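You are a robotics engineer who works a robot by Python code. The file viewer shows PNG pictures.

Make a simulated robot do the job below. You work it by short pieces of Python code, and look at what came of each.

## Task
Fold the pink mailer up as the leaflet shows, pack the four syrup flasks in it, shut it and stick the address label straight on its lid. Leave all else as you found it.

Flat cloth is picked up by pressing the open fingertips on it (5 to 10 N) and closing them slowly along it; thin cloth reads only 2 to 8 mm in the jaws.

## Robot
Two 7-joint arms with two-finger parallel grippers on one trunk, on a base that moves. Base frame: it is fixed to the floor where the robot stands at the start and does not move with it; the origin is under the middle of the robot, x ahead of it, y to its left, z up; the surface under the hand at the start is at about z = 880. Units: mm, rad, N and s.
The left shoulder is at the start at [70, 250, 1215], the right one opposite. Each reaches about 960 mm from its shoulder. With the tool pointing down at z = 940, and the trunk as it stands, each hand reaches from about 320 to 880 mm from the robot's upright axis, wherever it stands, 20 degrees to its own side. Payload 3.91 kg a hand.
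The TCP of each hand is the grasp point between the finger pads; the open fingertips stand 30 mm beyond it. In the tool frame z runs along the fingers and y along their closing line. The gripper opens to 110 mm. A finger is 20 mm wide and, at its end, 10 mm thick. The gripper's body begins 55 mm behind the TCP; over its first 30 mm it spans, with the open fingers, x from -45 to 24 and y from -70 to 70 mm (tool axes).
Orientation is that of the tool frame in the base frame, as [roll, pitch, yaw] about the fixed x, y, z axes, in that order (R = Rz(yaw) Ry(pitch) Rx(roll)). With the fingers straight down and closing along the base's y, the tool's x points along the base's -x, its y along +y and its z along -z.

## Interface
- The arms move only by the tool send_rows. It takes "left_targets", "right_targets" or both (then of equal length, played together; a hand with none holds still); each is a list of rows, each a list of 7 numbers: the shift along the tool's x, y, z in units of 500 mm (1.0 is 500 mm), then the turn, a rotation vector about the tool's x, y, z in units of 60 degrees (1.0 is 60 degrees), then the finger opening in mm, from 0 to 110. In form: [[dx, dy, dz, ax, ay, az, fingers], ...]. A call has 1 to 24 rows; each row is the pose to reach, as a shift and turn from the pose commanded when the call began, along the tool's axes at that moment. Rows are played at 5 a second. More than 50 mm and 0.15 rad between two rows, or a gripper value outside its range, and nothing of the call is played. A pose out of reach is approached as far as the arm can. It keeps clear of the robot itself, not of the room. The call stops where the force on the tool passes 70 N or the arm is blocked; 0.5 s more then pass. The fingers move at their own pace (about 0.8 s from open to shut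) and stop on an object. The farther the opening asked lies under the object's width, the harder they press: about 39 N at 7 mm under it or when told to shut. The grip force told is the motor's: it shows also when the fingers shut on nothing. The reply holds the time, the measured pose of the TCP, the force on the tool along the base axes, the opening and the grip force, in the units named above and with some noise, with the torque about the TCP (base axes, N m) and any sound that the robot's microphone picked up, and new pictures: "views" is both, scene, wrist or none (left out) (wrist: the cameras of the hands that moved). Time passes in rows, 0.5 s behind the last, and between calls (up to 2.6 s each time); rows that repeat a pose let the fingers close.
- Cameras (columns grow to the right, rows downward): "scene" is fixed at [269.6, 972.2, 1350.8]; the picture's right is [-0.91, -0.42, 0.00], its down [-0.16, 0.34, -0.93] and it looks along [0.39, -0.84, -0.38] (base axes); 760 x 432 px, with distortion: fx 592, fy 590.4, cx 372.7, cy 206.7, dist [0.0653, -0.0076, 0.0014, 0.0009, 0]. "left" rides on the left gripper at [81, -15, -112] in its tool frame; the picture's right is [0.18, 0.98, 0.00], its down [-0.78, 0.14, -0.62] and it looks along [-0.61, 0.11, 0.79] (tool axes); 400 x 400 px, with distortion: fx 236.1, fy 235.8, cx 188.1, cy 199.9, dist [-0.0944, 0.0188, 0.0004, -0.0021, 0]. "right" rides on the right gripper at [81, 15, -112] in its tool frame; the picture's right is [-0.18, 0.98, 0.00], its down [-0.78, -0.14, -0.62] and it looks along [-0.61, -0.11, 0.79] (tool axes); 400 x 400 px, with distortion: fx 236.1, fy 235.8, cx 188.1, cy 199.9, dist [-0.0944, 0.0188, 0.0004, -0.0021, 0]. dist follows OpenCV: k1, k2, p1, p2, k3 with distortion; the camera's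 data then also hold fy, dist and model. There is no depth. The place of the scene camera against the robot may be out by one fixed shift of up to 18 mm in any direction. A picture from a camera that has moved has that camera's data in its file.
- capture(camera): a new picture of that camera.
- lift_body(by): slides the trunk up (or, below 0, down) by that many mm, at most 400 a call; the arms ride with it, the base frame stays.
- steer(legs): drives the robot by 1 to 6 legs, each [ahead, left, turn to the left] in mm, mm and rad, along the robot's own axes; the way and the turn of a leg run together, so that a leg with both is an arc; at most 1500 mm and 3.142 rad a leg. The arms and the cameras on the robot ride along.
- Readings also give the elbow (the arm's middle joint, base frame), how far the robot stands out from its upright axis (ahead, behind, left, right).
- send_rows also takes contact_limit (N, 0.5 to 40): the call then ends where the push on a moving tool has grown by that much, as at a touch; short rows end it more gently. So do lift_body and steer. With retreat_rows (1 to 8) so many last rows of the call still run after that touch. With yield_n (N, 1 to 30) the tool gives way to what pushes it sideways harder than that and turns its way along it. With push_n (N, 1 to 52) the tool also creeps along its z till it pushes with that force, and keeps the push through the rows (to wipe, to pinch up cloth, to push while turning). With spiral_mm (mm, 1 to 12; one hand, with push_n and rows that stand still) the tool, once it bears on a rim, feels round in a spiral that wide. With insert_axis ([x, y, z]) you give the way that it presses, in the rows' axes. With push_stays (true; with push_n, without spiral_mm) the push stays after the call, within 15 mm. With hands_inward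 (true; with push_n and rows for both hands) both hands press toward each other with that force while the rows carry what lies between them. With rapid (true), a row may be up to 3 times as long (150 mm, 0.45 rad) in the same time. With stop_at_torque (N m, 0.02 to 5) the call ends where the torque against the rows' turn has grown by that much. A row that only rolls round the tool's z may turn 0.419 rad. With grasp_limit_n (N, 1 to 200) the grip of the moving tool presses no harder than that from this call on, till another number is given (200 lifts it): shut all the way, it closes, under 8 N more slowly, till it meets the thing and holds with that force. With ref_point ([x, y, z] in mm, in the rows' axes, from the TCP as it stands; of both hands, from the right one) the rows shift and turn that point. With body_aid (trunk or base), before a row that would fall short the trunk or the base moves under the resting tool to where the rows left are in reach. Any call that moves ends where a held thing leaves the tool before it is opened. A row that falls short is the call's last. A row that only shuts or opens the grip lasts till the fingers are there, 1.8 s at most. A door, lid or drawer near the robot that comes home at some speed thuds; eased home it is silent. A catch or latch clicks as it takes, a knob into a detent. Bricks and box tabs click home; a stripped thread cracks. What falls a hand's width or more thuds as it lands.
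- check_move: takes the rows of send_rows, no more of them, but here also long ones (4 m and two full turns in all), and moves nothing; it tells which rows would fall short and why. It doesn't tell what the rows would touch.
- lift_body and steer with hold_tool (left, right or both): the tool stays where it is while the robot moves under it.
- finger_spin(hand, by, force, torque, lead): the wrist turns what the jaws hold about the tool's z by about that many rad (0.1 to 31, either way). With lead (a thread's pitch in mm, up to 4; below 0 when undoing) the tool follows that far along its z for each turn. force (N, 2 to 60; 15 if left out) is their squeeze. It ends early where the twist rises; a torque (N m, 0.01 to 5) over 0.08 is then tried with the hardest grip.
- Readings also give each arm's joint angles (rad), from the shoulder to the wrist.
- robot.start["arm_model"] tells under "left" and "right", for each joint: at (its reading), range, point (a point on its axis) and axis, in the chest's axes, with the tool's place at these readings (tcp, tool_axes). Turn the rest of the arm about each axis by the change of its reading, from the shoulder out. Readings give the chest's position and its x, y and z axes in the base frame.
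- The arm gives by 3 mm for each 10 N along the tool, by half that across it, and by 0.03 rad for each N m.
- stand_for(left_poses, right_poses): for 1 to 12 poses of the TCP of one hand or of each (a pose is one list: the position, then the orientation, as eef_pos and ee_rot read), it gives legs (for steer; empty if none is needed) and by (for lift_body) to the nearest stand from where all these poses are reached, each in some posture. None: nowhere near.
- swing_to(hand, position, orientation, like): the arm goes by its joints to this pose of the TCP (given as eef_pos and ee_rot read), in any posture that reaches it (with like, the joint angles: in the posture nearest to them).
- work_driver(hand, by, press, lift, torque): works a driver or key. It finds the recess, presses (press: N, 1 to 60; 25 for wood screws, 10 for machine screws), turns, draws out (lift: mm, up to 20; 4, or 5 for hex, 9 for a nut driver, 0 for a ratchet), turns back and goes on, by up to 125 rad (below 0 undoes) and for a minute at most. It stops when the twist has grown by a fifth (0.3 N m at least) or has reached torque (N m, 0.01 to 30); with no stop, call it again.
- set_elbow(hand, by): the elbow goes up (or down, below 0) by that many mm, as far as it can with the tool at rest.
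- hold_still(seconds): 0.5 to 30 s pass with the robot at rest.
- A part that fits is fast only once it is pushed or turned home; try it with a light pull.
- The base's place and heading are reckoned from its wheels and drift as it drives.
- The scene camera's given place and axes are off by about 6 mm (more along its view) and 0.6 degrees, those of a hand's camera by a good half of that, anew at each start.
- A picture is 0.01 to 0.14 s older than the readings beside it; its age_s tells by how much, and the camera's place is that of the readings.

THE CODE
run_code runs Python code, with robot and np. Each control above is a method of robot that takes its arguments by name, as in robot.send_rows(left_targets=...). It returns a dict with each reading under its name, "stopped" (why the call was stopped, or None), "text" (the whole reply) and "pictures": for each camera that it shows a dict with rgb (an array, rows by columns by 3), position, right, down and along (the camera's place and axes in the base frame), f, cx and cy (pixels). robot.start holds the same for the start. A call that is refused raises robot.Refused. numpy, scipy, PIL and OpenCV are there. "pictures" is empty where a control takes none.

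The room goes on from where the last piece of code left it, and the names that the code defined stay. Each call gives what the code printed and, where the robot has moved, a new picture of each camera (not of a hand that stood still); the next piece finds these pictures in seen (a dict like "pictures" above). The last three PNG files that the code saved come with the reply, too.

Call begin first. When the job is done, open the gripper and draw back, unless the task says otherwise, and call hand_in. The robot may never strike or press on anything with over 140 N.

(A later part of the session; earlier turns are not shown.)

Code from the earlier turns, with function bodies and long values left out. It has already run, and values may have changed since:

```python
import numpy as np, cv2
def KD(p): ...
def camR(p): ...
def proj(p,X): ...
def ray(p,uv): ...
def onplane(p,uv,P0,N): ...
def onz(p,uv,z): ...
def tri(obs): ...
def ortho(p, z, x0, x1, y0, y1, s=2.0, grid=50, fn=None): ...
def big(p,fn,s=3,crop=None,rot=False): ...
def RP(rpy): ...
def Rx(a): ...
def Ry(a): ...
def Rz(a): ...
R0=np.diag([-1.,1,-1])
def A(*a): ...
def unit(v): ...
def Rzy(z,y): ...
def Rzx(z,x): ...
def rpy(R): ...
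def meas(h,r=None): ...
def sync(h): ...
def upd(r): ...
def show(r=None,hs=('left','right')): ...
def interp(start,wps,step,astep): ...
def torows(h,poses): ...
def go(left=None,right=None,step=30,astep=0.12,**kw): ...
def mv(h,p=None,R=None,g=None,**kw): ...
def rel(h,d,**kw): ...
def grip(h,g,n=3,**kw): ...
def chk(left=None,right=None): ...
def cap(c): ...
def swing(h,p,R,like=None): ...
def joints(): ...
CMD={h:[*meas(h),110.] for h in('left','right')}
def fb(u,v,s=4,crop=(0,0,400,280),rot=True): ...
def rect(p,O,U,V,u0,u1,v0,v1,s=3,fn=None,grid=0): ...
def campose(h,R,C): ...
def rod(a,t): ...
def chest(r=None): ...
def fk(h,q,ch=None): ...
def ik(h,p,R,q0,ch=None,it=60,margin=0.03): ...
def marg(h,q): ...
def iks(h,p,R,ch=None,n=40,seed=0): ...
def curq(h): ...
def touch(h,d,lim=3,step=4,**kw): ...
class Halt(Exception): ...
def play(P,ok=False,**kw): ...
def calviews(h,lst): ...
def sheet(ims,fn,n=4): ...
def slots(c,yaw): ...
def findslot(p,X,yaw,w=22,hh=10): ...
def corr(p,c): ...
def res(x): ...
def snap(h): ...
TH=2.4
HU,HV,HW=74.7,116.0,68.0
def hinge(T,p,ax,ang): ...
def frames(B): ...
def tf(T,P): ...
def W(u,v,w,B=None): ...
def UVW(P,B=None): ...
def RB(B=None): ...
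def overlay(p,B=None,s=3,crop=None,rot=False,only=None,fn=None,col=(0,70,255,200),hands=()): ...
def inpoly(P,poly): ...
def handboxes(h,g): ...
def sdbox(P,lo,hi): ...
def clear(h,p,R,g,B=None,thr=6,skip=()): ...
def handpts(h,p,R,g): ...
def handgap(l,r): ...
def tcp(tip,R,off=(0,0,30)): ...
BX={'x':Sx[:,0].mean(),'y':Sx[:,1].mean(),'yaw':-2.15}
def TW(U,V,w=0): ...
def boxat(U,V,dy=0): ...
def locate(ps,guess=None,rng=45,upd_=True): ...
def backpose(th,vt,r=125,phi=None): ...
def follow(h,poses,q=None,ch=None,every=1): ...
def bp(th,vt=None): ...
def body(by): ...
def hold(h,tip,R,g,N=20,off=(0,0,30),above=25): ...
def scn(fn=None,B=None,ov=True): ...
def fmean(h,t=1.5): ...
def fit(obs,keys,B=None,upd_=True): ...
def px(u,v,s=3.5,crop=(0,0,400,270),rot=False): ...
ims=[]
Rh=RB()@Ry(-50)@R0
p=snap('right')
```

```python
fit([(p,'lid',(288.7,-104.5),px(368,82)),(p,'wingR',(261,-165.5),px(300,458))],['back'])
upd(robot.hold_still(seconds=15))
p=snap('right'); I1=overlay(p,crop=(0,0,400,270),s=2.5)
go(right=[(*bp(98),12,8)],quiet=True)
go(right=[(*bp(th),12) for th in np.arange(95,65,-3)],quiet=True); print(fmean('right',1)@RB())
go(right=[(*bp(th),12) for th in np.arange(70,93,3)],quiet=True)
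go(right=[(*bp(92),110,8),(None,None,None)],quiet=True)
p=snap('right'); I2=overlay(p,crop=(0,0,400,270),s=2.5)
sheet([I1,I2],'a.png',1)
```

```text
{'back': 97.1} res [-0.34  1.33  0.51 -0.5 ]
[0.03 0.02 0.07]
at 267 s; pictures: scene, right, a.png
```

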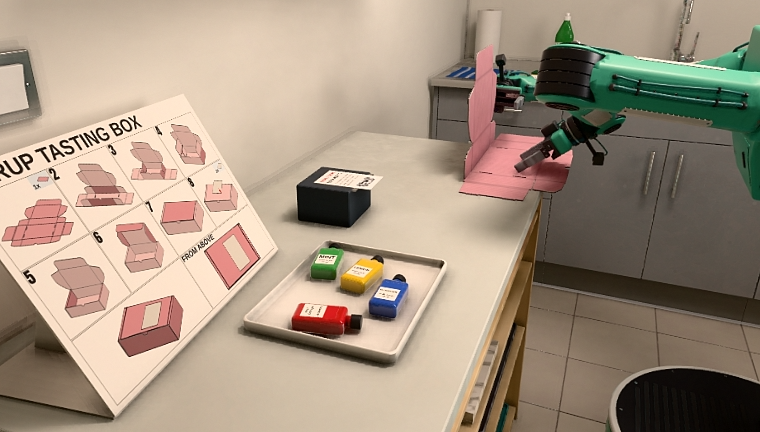

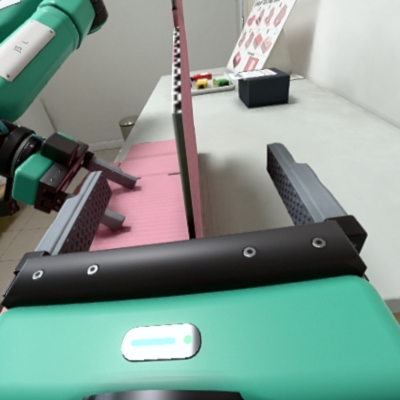

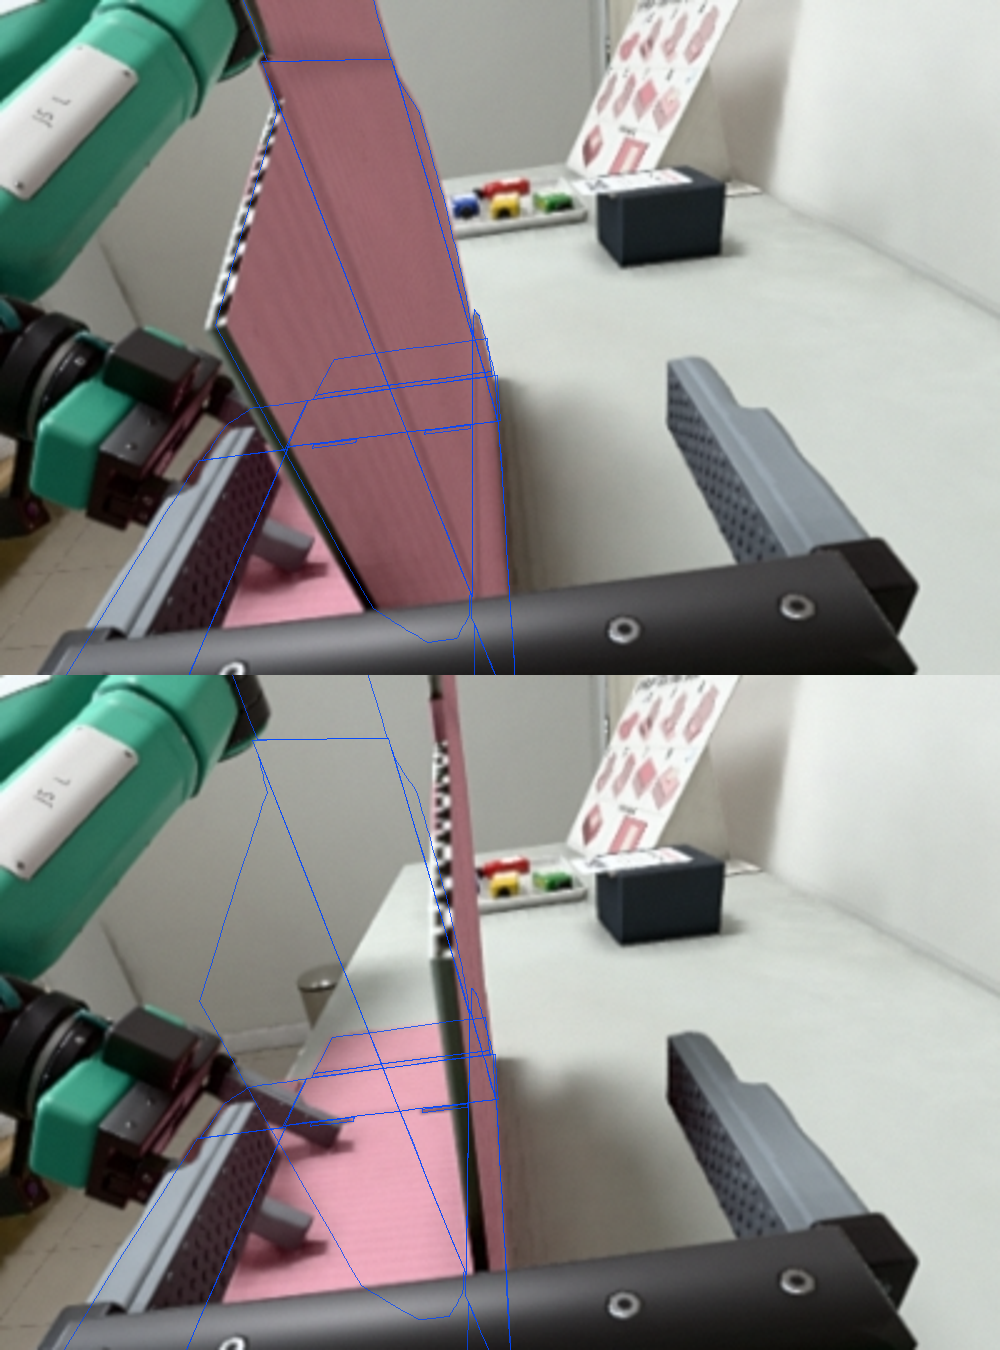

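```python
fit([(p,'wingR',(261,-165.5),px(442,958-675,2.5))],['back'])
go(right=[(*bp(91,-215),110)],quiet=True)
def pushpose(panel,key,ang,c,R,B=None,side=-1,g=0,gap=0,fing=None):
    # put the finger end (centre at panel coords c) against the panel's outer (side=-1) or inner (+1) face
    b=dict(B or BX); 
    if key: b[key]=ang
    T=frames(b)[panel]; n=T[:3,2]*side; P=tf(T,[c])[0]
    hy=g/2+10 if fing is None else 5; cy=0 if fing is None else fing*(g/2+5)
    sup=abs(n@R[:,0])*10+abs(n@R[:,1])*hy
    return tcp(P+n*(TH/2+sup+gap),R,(0,cy,30)),R
Rh=RB()@Ry(-8)@R0; Ph=tcp(W(12,40,TH),Rh,(10,0,30))
print(clear('left',Ph,Rh,100,dict(BX,front=130),thr=25))
Rf=RB()@Rz(25)@Ry(-58)@R0
def fp(th): return pushpose('front','front',th,(-HU-np.interp(th,[0,40,90],[54,54,50]),-35),Rf)
for th in(-20,-10,0,15,30,60,90,110,125,130):
    p_,R_=fp(th); print(th,UVW(p_),clear('right',p_,R_,0,dict(BX,front=max(th,0)),thr=10),handgap((Ph,Rh,100),(p_,R_,0)))
for dz in(0,100):
  c,Rc=chest(); ch=(c+A(0,0,dz),Rc)
  for th in(-20,125):
    for m,q,e in iks('right',*fp(th),n=30,ch=ch)[:3]: print(dz,th,round(m,2),q,e)
print(curq('right'))
```

```text
{'back': 87.9} res [-0.22 -2.13]
['base/tip- 0', 'lid/mot 23', 'sideL/tip+ 15']
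-20 [-145.43  -45.75   -9.8 ] ['front/fin- -3'] (106, 'mot')
-10 [-149.3   -45.75   -1.59] ['front/tip- -4'] (103, 'mot')
0 [-151.76  -45.75    7.42] ['front/tip- -6'] (101, 'mot')
15 [-152.95  -45.75   19.75] ['front/tip- -5'] (96, 'mot')
30 [-151.05  -45.75   32.79] ['front/tip- -1'] (90, 'mot')
60 [-135.44  -45.75   55.85] ['front/tip- 1'] (73, 'mot')
90 [-107.99  -45.75   67.1 ] ['front/tip- 1'] (53, 'mot')
110 [-87.03 -45.75  66.4 ] ['front/tip- 1'] (38, 'body')
125 [-73.66 -45.75  61.26] ['front/tip- 1'] (28, 'body')
130 [-70.38 -45.75  59.39] ['front/tip- 1'] (27, 'body')
0 -20 0.05 [ 1.33  0.84 -1.86  2.47  0.06 -1.2   1.52] [ 301.15 -962.55 1037.65]
0 -20 0.05 [ 0.56  0.78 -1.04  2.47  0.13 -1.25  0.93] [ 195.95 -948.44  864.36]
0 -20 0.05 [ 0.87  0.86 -1.38  2.47  0.1  -1.22  1.18] [ 244.91 -968.52  936.65]
0 125 0.16 [ 1.25  0.85 -1.46  2.35  0.41 -1.15  1.21] [ 296.48 -963.86 1025.87]
0 125 0.16 [ 1.05  0.82 -1.24  2.35  0.42 -1.21  1.06] [ 282.88 -956.25  974.39]
0 125 0.16 [ 0.69  0.66 -0.83  2.35  0.41 -1.34  0.74] [ 246.57 -911.35  869.29]
100 -20 0.22 [ 0.82  0.85 -1.6   2.3  -0.18 -1.07  1.36] [ 235.17 -966.08 1021.16]
100 -20 0.22 [ 1.28  0.76 -2.11  2.3  -0.23 -1.14  1.75] [ 317.15 -937.37 1114.54]
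100 -20 0.22 [ 0.76  0.85 -1.53  2.3  -0.17 -1.06  1.31] [ 223.58 -966.44 1009.31]
100 125 0.26 [ 1.36  0.81 -1.89  2.25  0.08 -1.01  1.54] [ 313.74 -951.01 1144.99]
100 125 0.26 [ 0.95  0.83 -1.42  2.25  0.15 -1.04  1.18] [ 263.34 -959.21 1046.91]
100 125 0.26 [ 0.75  0.79 -1.19  2.25  0.17 -1.07  1.01] [ 235.79 -950.3  1000.56]
[ 1.15  0.88 -1.11  1.15 -0.3   1.38 -1.58]
at 269 s; pictures: scene, right
```

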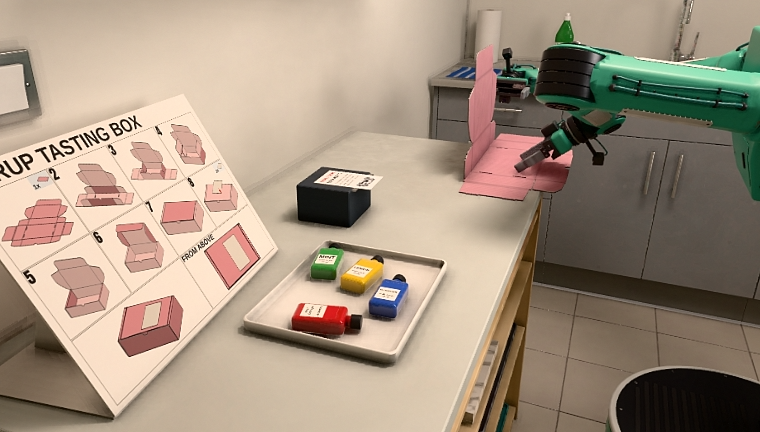

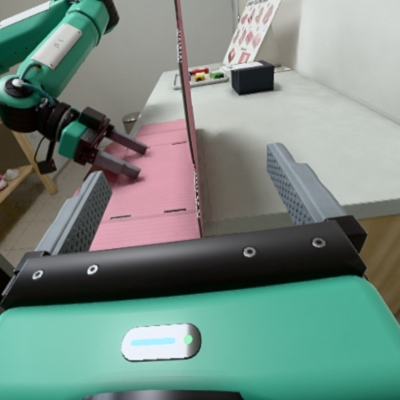

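```python
def swingchk(h,p,R,like,n=8,do=False,g=None):
    q,e=ik(h,np.array(p,float),R,like); print('target q',q,'e %.4f'%e); o='left' if h=='right' else 'right'
    bad=e>2e-3
    for t in np.linspace(0,1,n):
        P,R_,pts,_=fk(h,curq(h)*(1-t)+q*t); a=(P,R_,CMD[h][2]); b=(*meas(o),CMD[o][2])
        c=clear(h,*a,thr=40); gp=handgap(a,b) if h=='left' else handgap(b,a)
        print('   ',UVW(P),c,gp); bad|=bool(c) or gp[0]<40
    if do and not bad: swing(h,p,R,like=q)
    elif do: raise Halt('swing not safe')
    return q
go(right=[(CMD['right'][0]+A(-60,-90,90),None,0)],quiet=True)
rel('left',(0,0,25),quiet=True); sync('left')
go(left=[(Ph+A(0,0,30),Rh,100)],quiet=True)
body(100)
q=swingchk('right',W(-170,-260,130),Rf,[1.3,1.1,-1.9,2.1,0,-0.7,1.5],do=True)
joints()
r=hold('left',W(12,40,TH),Rh,100,N=25,off=(10,0,30),above=20)
p0_,_=fp(-32)
go(right=[(W(-215,-120,70),Rf,0),(p0_+RB()@A(-45,0,0),Rf,0)]); sync('right')
go(right=[(p0_,Rf,0)],step=10,contact_limit=4); joints()
p=snap('right'); overlay(p,fn='a.png',crop=(0,0,400,270),s=3.5,rot=True)
```

```text
L [ 564.5 -427.8  943.4] err [ 1.92 -0.09 -0.3 ] 0.4deg F [0.2, 0.0, 0.5] g 100.1 0.1
  R [ 574.8 -798.  1094.7] err [ 0.27  0.87 -1.68] 0.2deg F [-0.1, -0.4, -0.1] g 0.0 30.0
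left [1.574, 0.241, -1.78, 1.499, 1.452, -1.319, 1.306] elbow [389.2, -94.3, 1209.3]
right [1.072, 1.091, -1.107, 1.255, -0.215, 1.471, -1.648] elbow [211.6, -1022.9, 1125.6]
chest [-56.0, -440.2, 1212.0] [-63.8, -437.4, 0.042]
target q [ 1.53  1.66 -1.93  2.48  0.46 -0.48  0.95] e 0.0181
    [   4.41 -330.43  216.  ] [] (286, 'tip+')
    [   8.95 -304.3   232.34] [] (263, 'tip+')
    [   6.06 -285.12  237.38] [] (246, 'tip+')
    [  -4.75 -273.36  230.86] [] (233, 'tip+')
    [ -25.18 -268.03  213.62] [] (225, 'tip+')
    [ -57.66 -266.71  187.91] [] (223, 'tip+')
    [-104.37 -266.    157.65] [] (231, 'tip+')
    [-166.18 -262.45  128.27] [] (249, 'tip+')
Traceback (most recent call last):
  File "code34", line 15, in <module>
    q=swingchk('right',W(-170,-260,130),Rf,[1.3,1.1,-1.9,2.1,0,-0.7,1.5],do=True)
  File "code34", line 9, in swingchk
    elif do: raise Halt('swing not safe')
             ^^^^^^^^^^^^^^^^^^^^^^^^^^^^
Halt: swing not safe
at 275 s; pictures: scene, right, left
```

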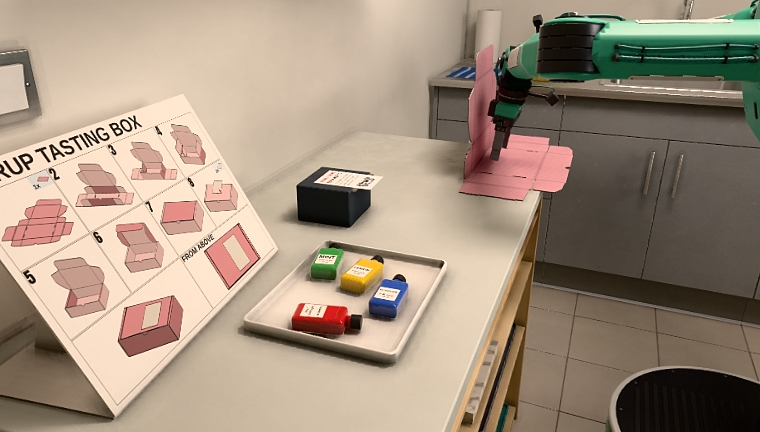

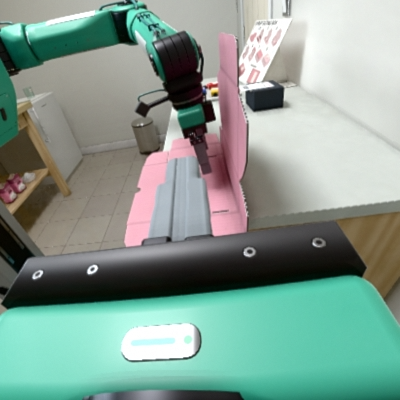

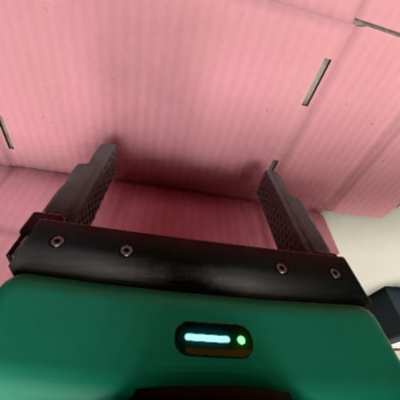

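```python
p0_,_=fp(-32)
path=[(W(-70,-250,160),Rf),(W(-150,-100,90),Rf),(W(-195,-46,35),Rf),(p0_+RB()@A(-35,0,0),Rf),(p0_,Rf)]
q=follow('right',path,q=A(1.3,1.1,-1.9,2.1,0,-0.7,1.5))
for p_,R_,g_ in interp((path[0][0],Rf,0),path[1:],15,1): 
    c=clear('right',p_,R_,0,thr=8)
    if c: print(UVW(p_),c)
q=swingchk('right',*path[0],[1.3,1.1,-1.9,2.1,0,-0.7,1.5],do=True)
joints()
chk(right=path[1:])
```

```text
0 OK  [ 1.76  1.42 -2.    2.29  0.66 -0.53  0.93] m 0.22 [  116.96 -1076.37  1217.47]
1 BAD 0.024 [ 1.47  1.01 -2.04  2.48  0.   -1.02  1.57] m 0.03 [  259.45 -1007.76  1178.44]
2 BAD 0.003 [ 1.26  0.79 -2.07  2.48 -0.2  -1.29  1.67] m 0.03 [ 307.51 -948.74 1110.52]
3 OK  [ 1.19  0.77 -2.09  2.34 -0.29 -1.2   1.72] m 0.17 [ 305.07 -942.49 1089.82]
4 OK  [ 1.23  0.76 -2.07  2.27 -0.23 -1.12  1.72] m 0.24 [ 312.05 -940.19 1102.12]
[-150.93  -45.75  -18.38] ['front/fin- 7']
[-139.27  -45.75  -18.38] ['front/fin- -0']
target q [ 1.76  1.42 -2.    2.29  0.66 -0.53  0.93] e 0.0003
    [   4.41 -330.43  216.  ] [] (286, 'tip+')
    [  23.35 -296.01  247.29] [] (258, 'tip+')
    [  34.88 -270.35  266.83] [] (240, 'tip+')
    [  38.94 -253.83  271.84] [] (226, 'tip+')
    [  33.72 -245.6   261.25] [] (215, 'tip+')
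    [  16.01 -243.85  236.19] [] (206, 'tip+')
    [ -17.76 -246.13  200.4 ] [] (205, 'tip+')
    [ -70.02 -250.03  160.05] [] (209, 'tip+')
  R [ 492.9 -723.6 1040.4] err [ 0.33 -1.11  0.2 ] 0.3deg F [0.3, 0.7, 0.8] g 0.0 30.5
left [1.567, 0.237, -1.785, 1.492, 1.447, -1.309, 1.306] elbow [389.0, -97.0, 1212.5]
right [1.6, 1.424, -1.847, 2.292, 0.646, -0.538, 0.92] elbow [114.1, -1077.2, 1218.3]
chest [-55.8, -439.4, 1218.8] [-63.8, -437.4, 0.042]
every row is in reach
at 279 s; pictures: scene, right
```

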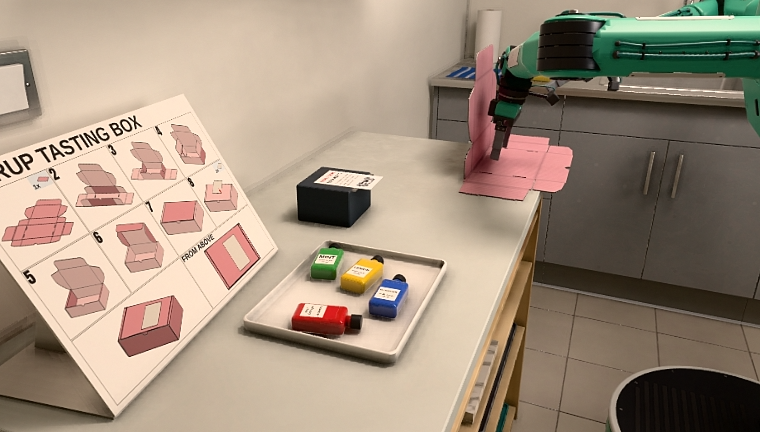

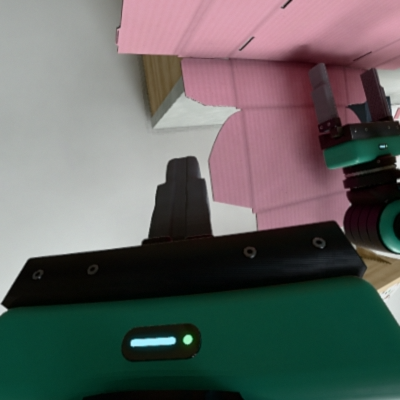

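```python
r=hold('left',W(12,40,TH),Rh,100,N=25,off=(10,0,30),above=20)
path=[(W(-140,-90,70),Rf),(W(-190,-52,30),Rf),(W(-187,-50,-14),Rf),(W(-152,-46,-16),Rf)]
for p_,R_,g_ in interp(CMD['right'],path,15,1): 
    c=clear('right',p_,R_,0,thr=8)
    if c: print(UVW(p_),c)
go(right=path[:3],step=20); sync('right')
go(right=path[3:],step=6,contact_limit=4); joints()
p=snap('right'); overlay(p,fn='a.png',crop=(0,0,400,270),s=3.5,rot=True); show()
```

```text
L [ 563.5 -428.5  914.3] err [ 0.92 -0.79  6.6 ] 0.4deg F [0.7, -0.6, 0.1] g 100.1 0.1
  STOP stopped in row 5 (left hand): the force on the tool changed by as much as was asked; the commanded pose now lies on the row's line, as far along as the tool got
   left joints allow a turn about the tool's z of: [4.189, -1.745] | stopped in row 5 (left hand): the force on the tool changed by as much as was asked; the commanded pose now lies on the row's line, as far along as the tool got
  L [ 563.3 -428.6  913.8] err [-0.2 -0.1 -0.5] 0.4deg F [-0.7, 2.9, 25.1] g 99.7 0.1
   left joints allow a turn about the tool's z of: [4.189, -1.745]
[-152.  -46.  -16.] ['front/fin- 5']
  R [ 362.4 -528.4  865.9] err [-1.28  1.54 -0.3 ] 0.2deg F [-0.3, -0.4, -0.2] g 0.0 30.5
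   right joints allow a turn about the tool's z of: [3.491, -5.061]
  R [ 401.6 -523.7  865.2] err [3.23 0.13 1.  ] 0.2deg F [0.4, 0.4, -0.8] g 0.0 29.9
   right joints allow a turn about the tool's z of: [3.491, -5.061]
left [1.517, 0.223, -1.801, 1.468, 1.398, -1.285, 1.319] elbow [391.7, -101.1, 1195.8]
right [1.033, 0.826, -1.876, 2.283, -0.253, -1.096, 1.569] elbow [273.5, -956.1, 1070.2]
chest [-59.0, -439.2, 1219.3] [-63.8, -437.4, 0.042]
  L [ 563.3 -428.6  913.8] err [0. 0. 0.] 0.2deg F [-0.1, 3.0, 23.8] g 99.7 0.0
  R [ 401.6 -523.8  865.2] err [3.23 0.03 1.  ] 0.2deg F [-0.1, -0.1, -0.4] g 0.0 30.4
at 289 s; pictures: scene, right, left, a.png
```

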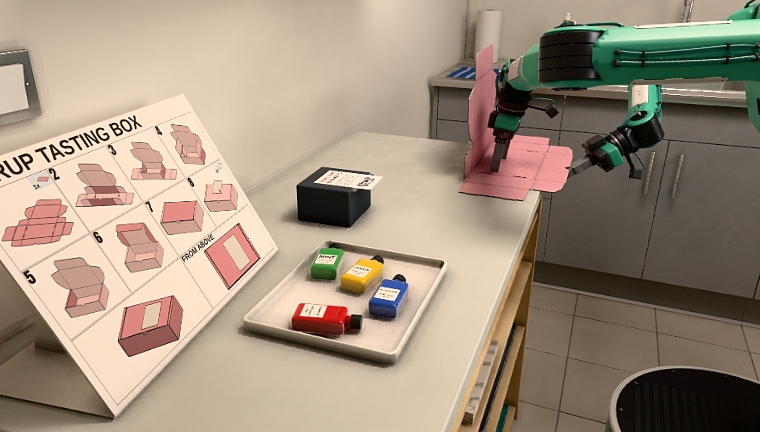

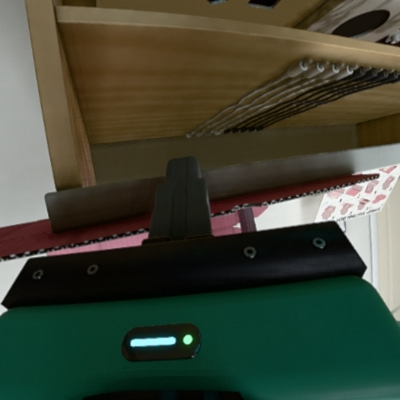

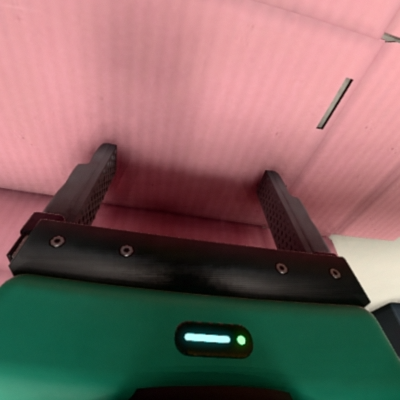

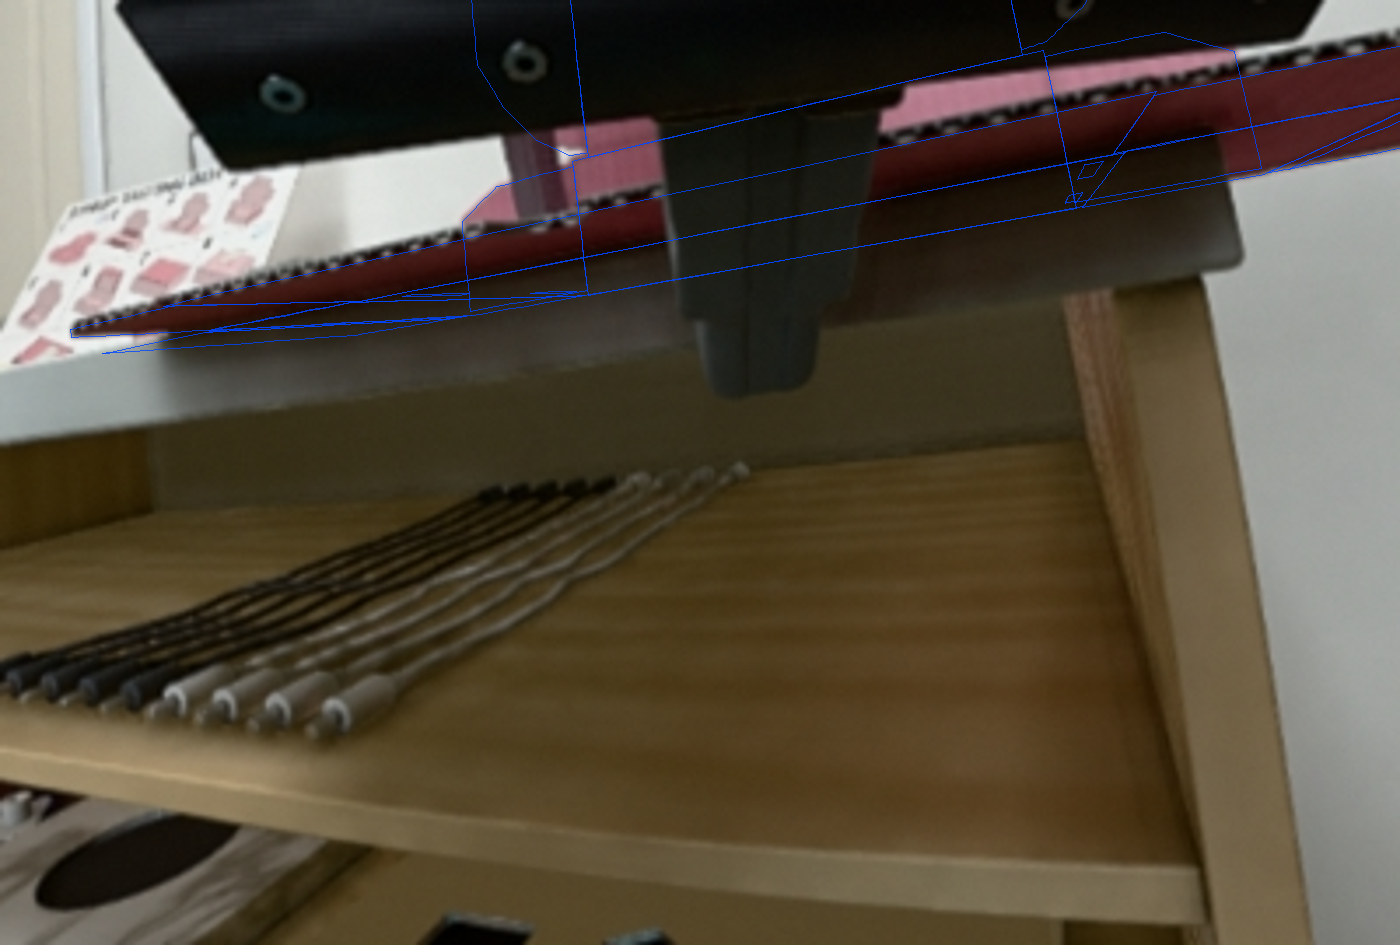

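```python
r=go(right=[fp(0)]+[fp(th) for th in np.arange(5,61,5)]+[fp(60)]*2,step=6); print(r.get('right_mean force'))
scn('a.png',ov=False)
r=go(right=[fp(th) for th in np.arange(64,123,4)]+[fp(122)]*3); print(r.get('right_mean force')); show()
scn('b.png',ov=False)
r=go(right=[fp(th) for th in np.arange(117,70,-5)],quiet=True)
go(right=[(W(-130,-120,110),Rz(15)@Rf)],quiet=True)
BX['front']=89
p=snap('right'); overlay(p,fn='c.png',crop=(0,0,400,270),s=3.5,rot=True); show()
```

```text
R [ 416.2 -522.9  935.4] err [ 1.31 -0.32 -0.65] 0.3deg F [-1.5, 0.3, -5.1] g 0.0 30.3
   right joints allow a turn about the tool's z of: [3.316, -5.236]
[-1.41, -0.28, -6.21]
  R [ 473.6 -520.   945.4] err [-0.94 -1.04  2.94] 0.2deg F [-5.3, -1.4, -1.8] g 0.0 30.7
   right joints allow a turn about the tool's z of: [3.316, -5.236]
[-4.81, -0.17, -1.08]
  L [ 563.8 -428.8  913.8] err [ 0.5 -0.2  0. ] 0.6deg F [-0.5, 1.4, 25.0] g 99.7 0.2
  R [ 473.6 -520.   945.4] err [-0.94 -1.04  2.94] 0.2deg F [-5.3, -1.4, -1.8] g 0.0 30.7
   right joints allow a turn about the tool's z of: [3.316, -5.236]
  L [ 563.8 -428.8  913.8] err [ 0.5 -0.2  0. ] 0.6deg F [-0.5, 1.8, 26.1] g 99.7 0.1
  R [ 426.8 -599.7  992.5] err [ 1.99 -3.34  2.3 ] 0.3deg F [0.4, 0.1, -0.2] g 0.0 30.8
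at 301 s; pictures: scene, right, a.png, b.png, c.png
```

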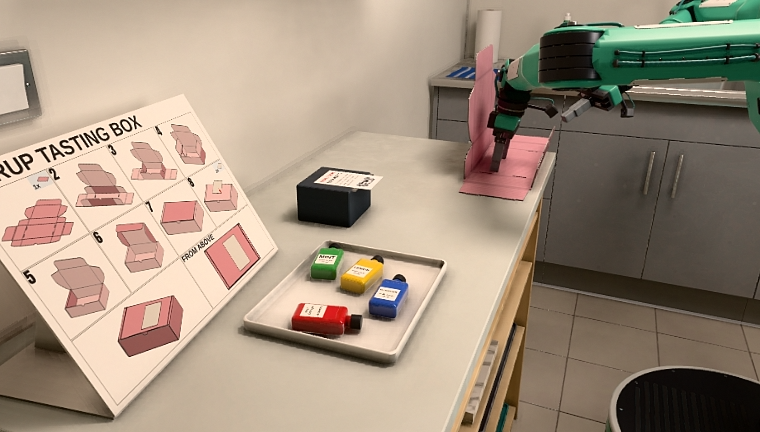

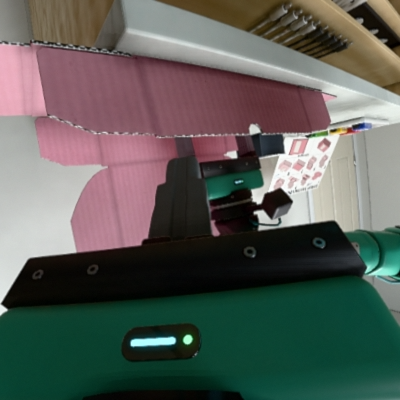

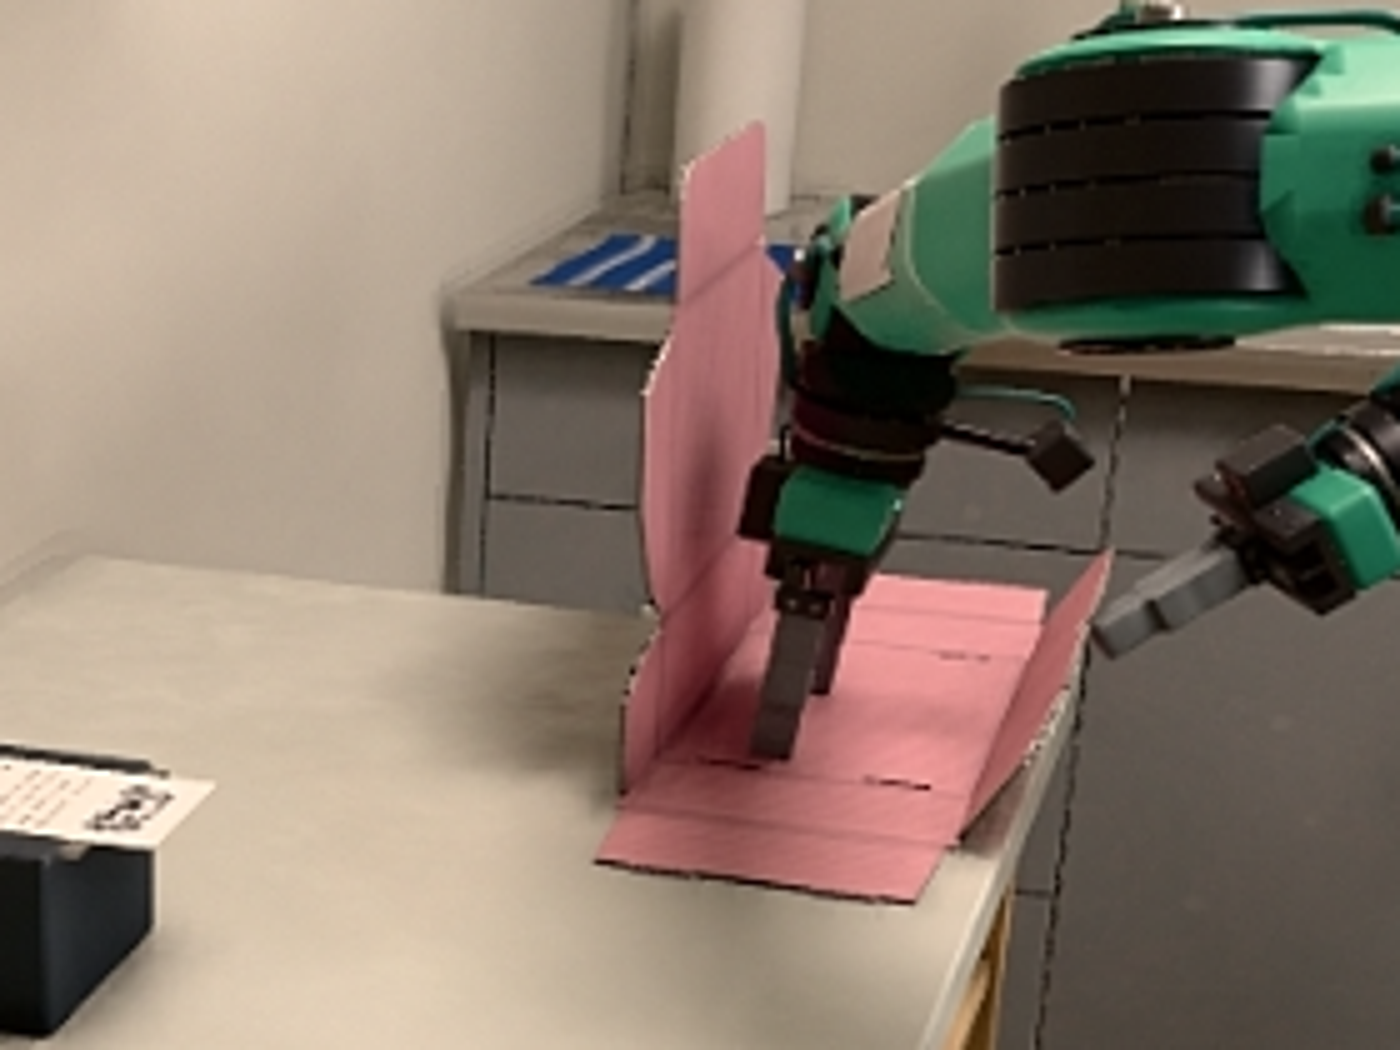

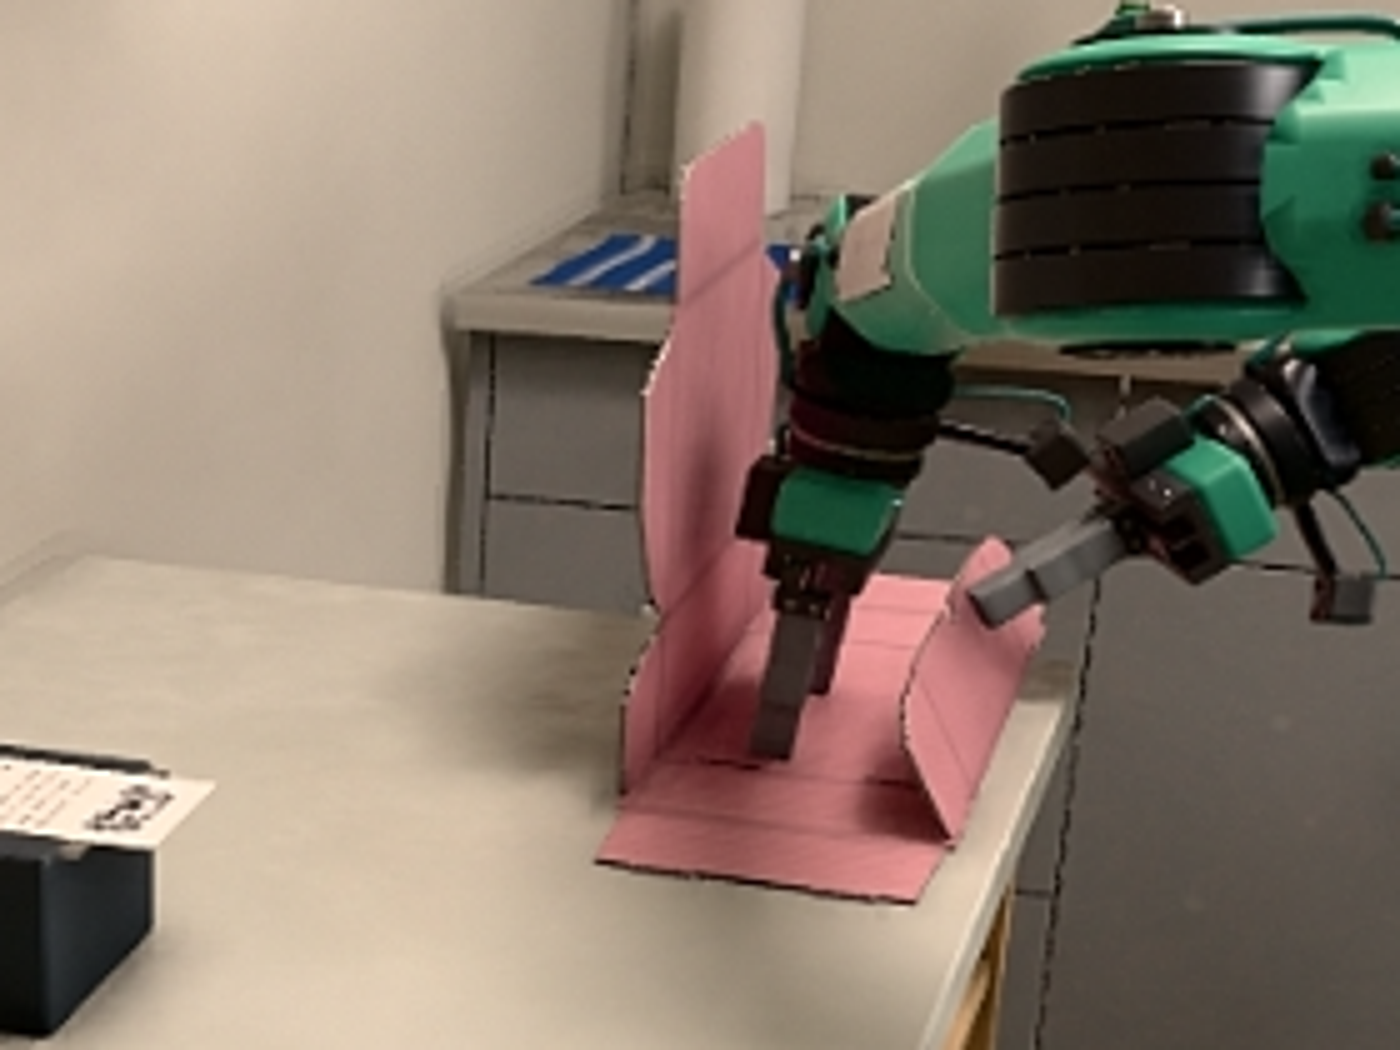

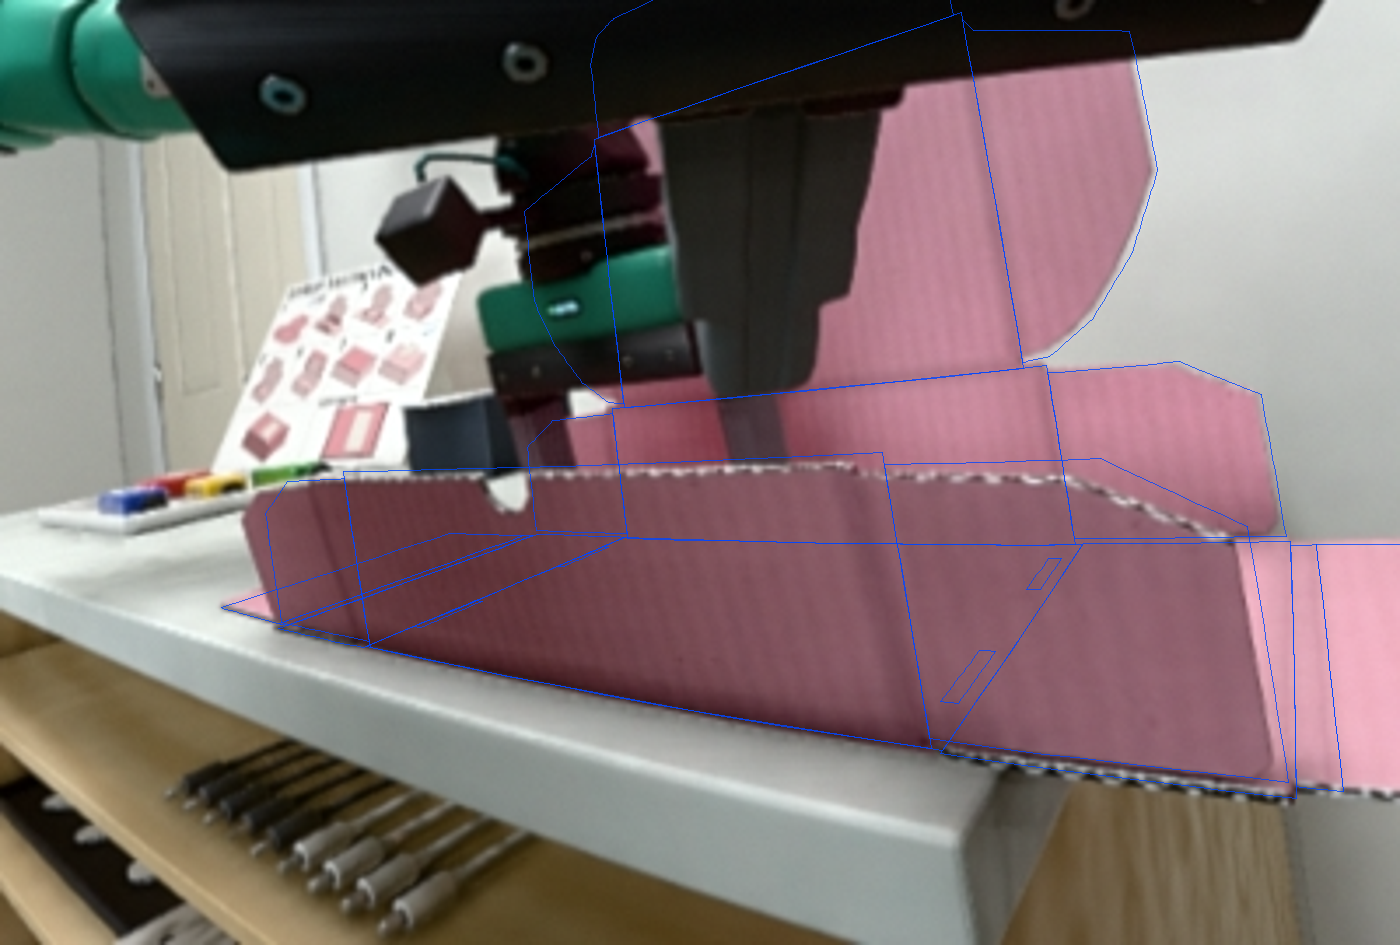

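```python
fit([(p,'front',(-142.7,-113.3),px(856,466,rot=True)),(p,'feL',(-125,184),px(243,516,rot=True)),(p,'front',(-142.7,113.3),px(312,479,rot=True))],['front'])
th2=min(136,122+91-BX['front']); print(th2, handgap((*meas('left'),100),(*fp(th2),0)))
go(right=[fp(62)],quiet=True); sync('right')
r=go(right=[fp(th) for th in np.arange(66,th2,5)]+[fp(th2)]*3); print(r.get('right_mean force'))
r=go(right=[fp(th) for th in np.arange(th2-4,70,-5)],quiet=True)
go(right=[(W(-130,-120,110),Rz(15)@Rf)],quiet=True)
BX['front']=90
p=snap('right'); overlay(p,fn='c.png',crop=(0,0,400,270),s=3.5,rot=True); show()
```

```text
{'front': 78.7} res [-1.05 -1.42 -0.75 -1.38 -0.7  -0.9 ]
134.25867138712232 (26, 'body')
  R [ 478.8 -519.6  938.6] err [-3.74 -1.13  0.81] 0.3deg F [-6.9, -1.9, 0.7] g 0.0 30.2
   right joints allow a turn about the tool's z of: [3.316, -5.236]
[-6.84, -1.18, 0.79]
  L [ 563.9 -428.9  913.8] err [ 0.6 -0.3  0. ] 0.6deg F [-1.7, 3.0, 25.2] g 99.7 0.2
  R [ 425.8 -599.2  988.7] err [ 0.99 -2.84 -1.5 ] 0.1deg F [-0.2, -0.4, 0.1] g 0.0 30.5
at 310 s; pictures: scene, c.png
```

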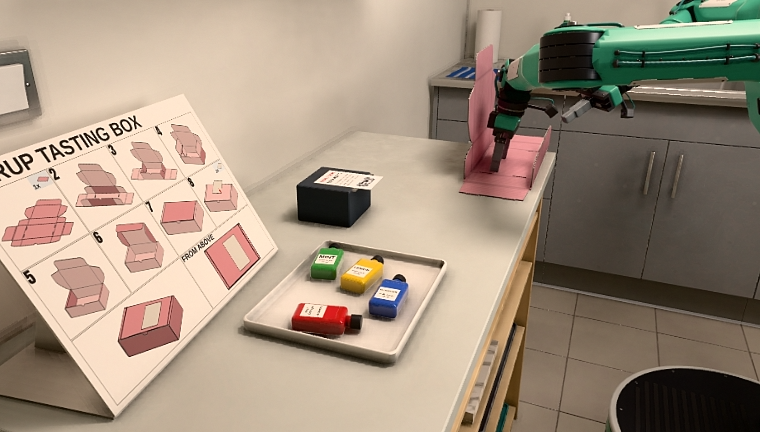

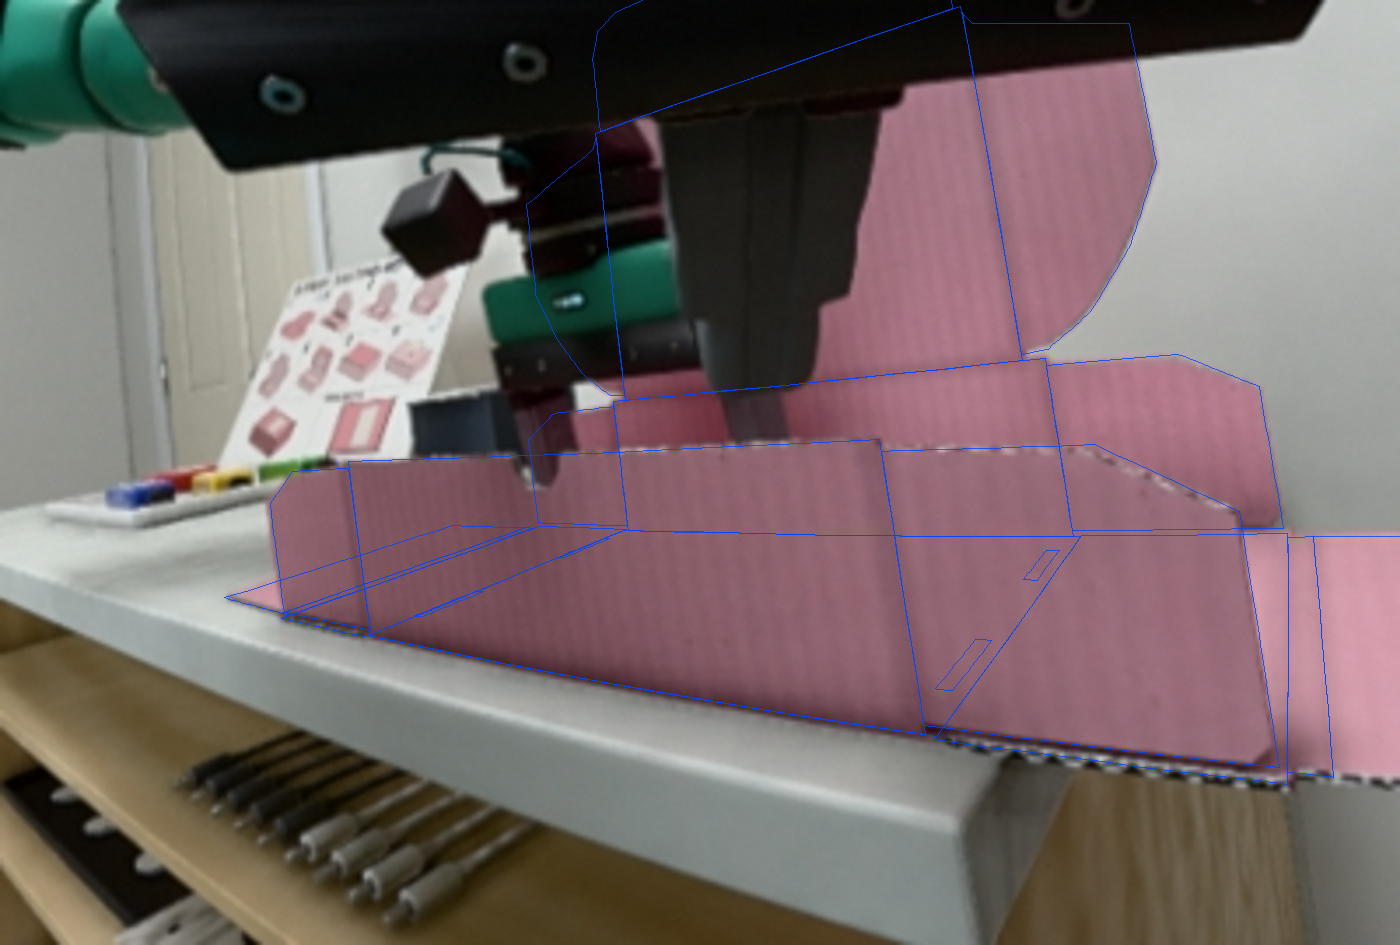

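```python
def ori(az,tilt,roll=0): return RB()@Rz(az)@Ry(-tilt)@R0@Rz(roll)
def earp(name,th,R,r=48,w=27,gap=0):
    s_=1 if name[-1]=='L' else -1; f=-1 if name[0]=='f' else 1
    return pushpose(name,name,th,(f*(HU+w),s_*(113.3+r)),R,gap=gap)
def feR(th): return earp('feR',th,ori(np.interp(th,[0,60],[70,80]),42))
def beR(th): return earp('beR',th,ori(np.interp(th,[0,20,110],[92,92,60]),50))
hl=(*meas('left'),100)
for th in(-20,0,30,60,90,110,135):
    a=feR(th); print('fe',th,UVW(a[0]),clear('right',*a,0,dict(BX,feR=max(th,0)),thr=12),handgap(hl,(*a,0)))
for th in(-20,0,30,60,90,110,135):
    a=beR(th); print('be',th,UVW(a[0]),clear('right',*a,0,dict(BX,feR=90,beR=max(th,0)),thr=12),handgap(hl,(*a,0)))
q=follow('right',[feR(t) for t in(-20,0,45,90,135)]+[beR(t) for t in(90,45,-20,0,45,90,135)])
for m,q,e in iks('right',*beR(-10),n=40)[:6]: print(round(m,2),q,e)
```

```text
fe -20 [-108.51 -173.44   50.49] [] (158, 'tip-')
fe 0 [ -94.7  -180.16   50.49] ['feR/tip- 0'] (157, 'tip-')
fe 30 [ -67.61 -181.02   50.49] ['feR/tip- 1'] (145, 'tip-')
fe 60 [ -42.42 -167.12   50.49] ['feR/tip- 1'] (122, 'tip-')
fe 90 [ -30.19 -143.32   50.49] ['feR/tip+ 1'] (96, 'tip-')
fe 110 [ -28.76 -128.53   50.49] ['feR/tip+ 2'] (81, 'tip-')
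fe 135 [ -34.59 -108.78   50.49] ['feR/tip+ 1'] (65, 'tip-')
be -20 [ 104.57 -177.12   46.43] [] (139, 'tip+')
be 0 [  88.19 -184.27   47.03] ['beR/fin+ -4'] (139, 'tip+')
be 30 [  62.6  -184.49   47.93] ['beR/tip+ 2'] (132, 'tip+')
be 60 [  35.7  -170.86   48.77] ['beR/tip+ 1'] (115, 'tip+')
be 90 [  18.79 -145.48   49.24] ['beR/tip+ 1'] (89, 'tip+')
be 110 [  16.   -125.4    49.25] ['feR/fin+ 8', 'beR/tip+ 1'] (70, 'tip+')
be 135 [  23.37 -106.18   48.98] ['feR/fin+ 5', 'beR/tip- 1'] (51, 'tip+')
0 OK  [ 1.88  1.08 -2.39  2.06  1.99 -0.36 -0.73] m 0.17 [  227.38 -1024.96  1266.55]
1 OK  [ 1.85  1.08 -2.35  2.02  2.04 -0.4  -0.79] m 0.22 [  228.34 -1025.14  1260.77]
2 OK  [ 1.72  1.02 -2.17  1.85  2.23 -0.56 -1.06] m 0.40 [  253.98 -1009.71  1240.76]
3 OK  [ 1.69  0.91 -2.13  1.77  2.27 -0.58 -1.08] m 0.44 [ 286.72 -983.04 1238.52]
4 OK  [ 1.71  0.85 -2.16  1.8   2.24 -0.51 -0.99] m 0.41 [ 304.91 -964.76 1245.77]
5 OK  [ 1.59  0.91 -2.04  1.7   2.35 -0.41 -1.05] m 0.51 [ 287.95 -982.57 1213.97]
6 OK  [ 1.43  0.87 -1.8   1.41  2.47 -0.85 -1.42] m 0.40 [ 298.5  -969.39 1175.87]
7 OK  [ 1.4   0.68 -1.74  1.05  2.53 -1.13 -1.61] m 0.34 [ 345.65 -909.16 1160.06]
8 OK  [ 1.4   0.73 -1.75  1.12  2.52 -1.11 -1.6 ] m 0.34 [ 334.11 -926.12 1163.3 ]
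9 OK  [ 1.43  0.87 -1.8   1.41  2.46 -0.86 -1.42] m 0.40 [ 298.38 -969.45 1175.49]
10 OK  [ 1.55  0.93 -1.98  1.7   2.29 -0.44 -1.  ] m 0.58 [ 284.46 -985.44 1204.41]
11 OK  [ 1.7   0.8  -2.2   1.76  2.16 -0.19 -0.68] m 0.36 [ 316.25 -952.73 1243.31]
0.75 [ 1.17  0.69 -1.29  1.08 -0.98  1.26  1.68] [ 323.88 -915.83 1099.11]
0.71 [ 1.46  0.69 -1.86  1.08 -0.52  1.09  1.49] [ 344.22 -914.96 1176.81]
0.68 [ 1.47  0.69 -1.88  1.08 -0.51  1.09  1.48] [ 345.11 -914.21 1179.79]
0.68 [ 1.19  0.7  -1.32  1.09  2.19 -1.25 -1.47] [ 324.69 -916.78 1103.1 ]
0.6 [ 1.24  0.7  -1.42  1.09  2.26 -1.21 -1.5 ] [ 327.98 -918.96 1117.12]
0.4 [ 0.86  0.48 -0.51  1.09  1.56 -1.6  -1.36] [ 306.95 -852.13  996.2 ]
at 310 s; pictures: none, as the robot has not moved
```

```python
def pathchk(h,path,B=None,thr=6,g=None,start=None,skip=()):
    o='left' if h=='right' else 'right'; bad=[]; mg=999
    for p_,R_,g_ in interp(start or CMD[h],path,12,0.1):
        c=clear(h,p_,R_,g_,B,thr=thr,skip=skip); a=(p_,R_,g_); b=(*meas(o),CMD[o][2])
        gp=(handgap(a,b) if h=='left' else handgap(b,a))[0]; mg=min(mg,gp)
        if c or gp<12: bad.append((UVW(p_).round(),c,gp))
    for b in bad[:8]: print('  !!',b)
    return not bad
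def safe(h,path,thr=6,B=None,skip=(),**kw):
    if not pathchk(h,path,B,thr,skip=skip): raise Halt('path not clear')
    kw.setdefault('quiet',True)
    r=go(**{h:path},**kw); 
    if not r['bad']: sync(h)
    return r
a=beR(-25)
safe('right',[(W(-60,-240,130),ori(70,45),0),(W(100,-240,90),a[1],0),(W(108,-225,60),a[1]),a])
joints()
r=go(right=[beR(th) for th in np.arange(-18,130,6)]+[beR(130)]*3); print(r.get('right_mean force'))
scn('a.png',ov=False)
go(right=[beR(th) for th in np.arange(124,55,-7)],quiet=True)
go(right=[(W(20,-215,100),ori(75,30))],quiet=True); BX['beR']=90
go(right=[(W(0,-160,130),ori(85,10))],quiet=True)
p=snap('right'); overlay(p,fn='c.png',crop=(0,0,400,270),s=3.5,rot=True); show()
```

```text
left [1.527, 0.222, -1.808, 1.466, 1.415, -1.283, 1.318] elbow [390.6, -100.2, 1194.6]
right [1.372, 0.684, -1.669, 1.056, 2.464, -1.15, -1.578] elbow [343.1, -910.2, 1154.5]
chest [-58.5, -439.5, 1217.0] [-63.8, -437.4, 0.042]
  R [ 574.5 -578.3  926.8] err [-1.02 -1.8  -2.44] 0.4deg F [-0.4, -2.2, -0.3] g 0.0 30.1
   right joints allow a turn about the tool's z of: [4.189, -2.618]
[0.08, -1.45, -0.23]
  L [ 563.9 -428.9  913.8] err [ 0.6 -0.3  0. ] 0.6deg F [-0.8, 2.2, 26.6] g 99.7 0.1
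  R [ 557.7 -628.9 1008.2] err [ 0.7  -0.49 -2.  ] 0.3deg F [0.0, 0.1, 0.2] g 0.0 30.1
at 325 s; pictures: scene, right, a.png, c.png
```

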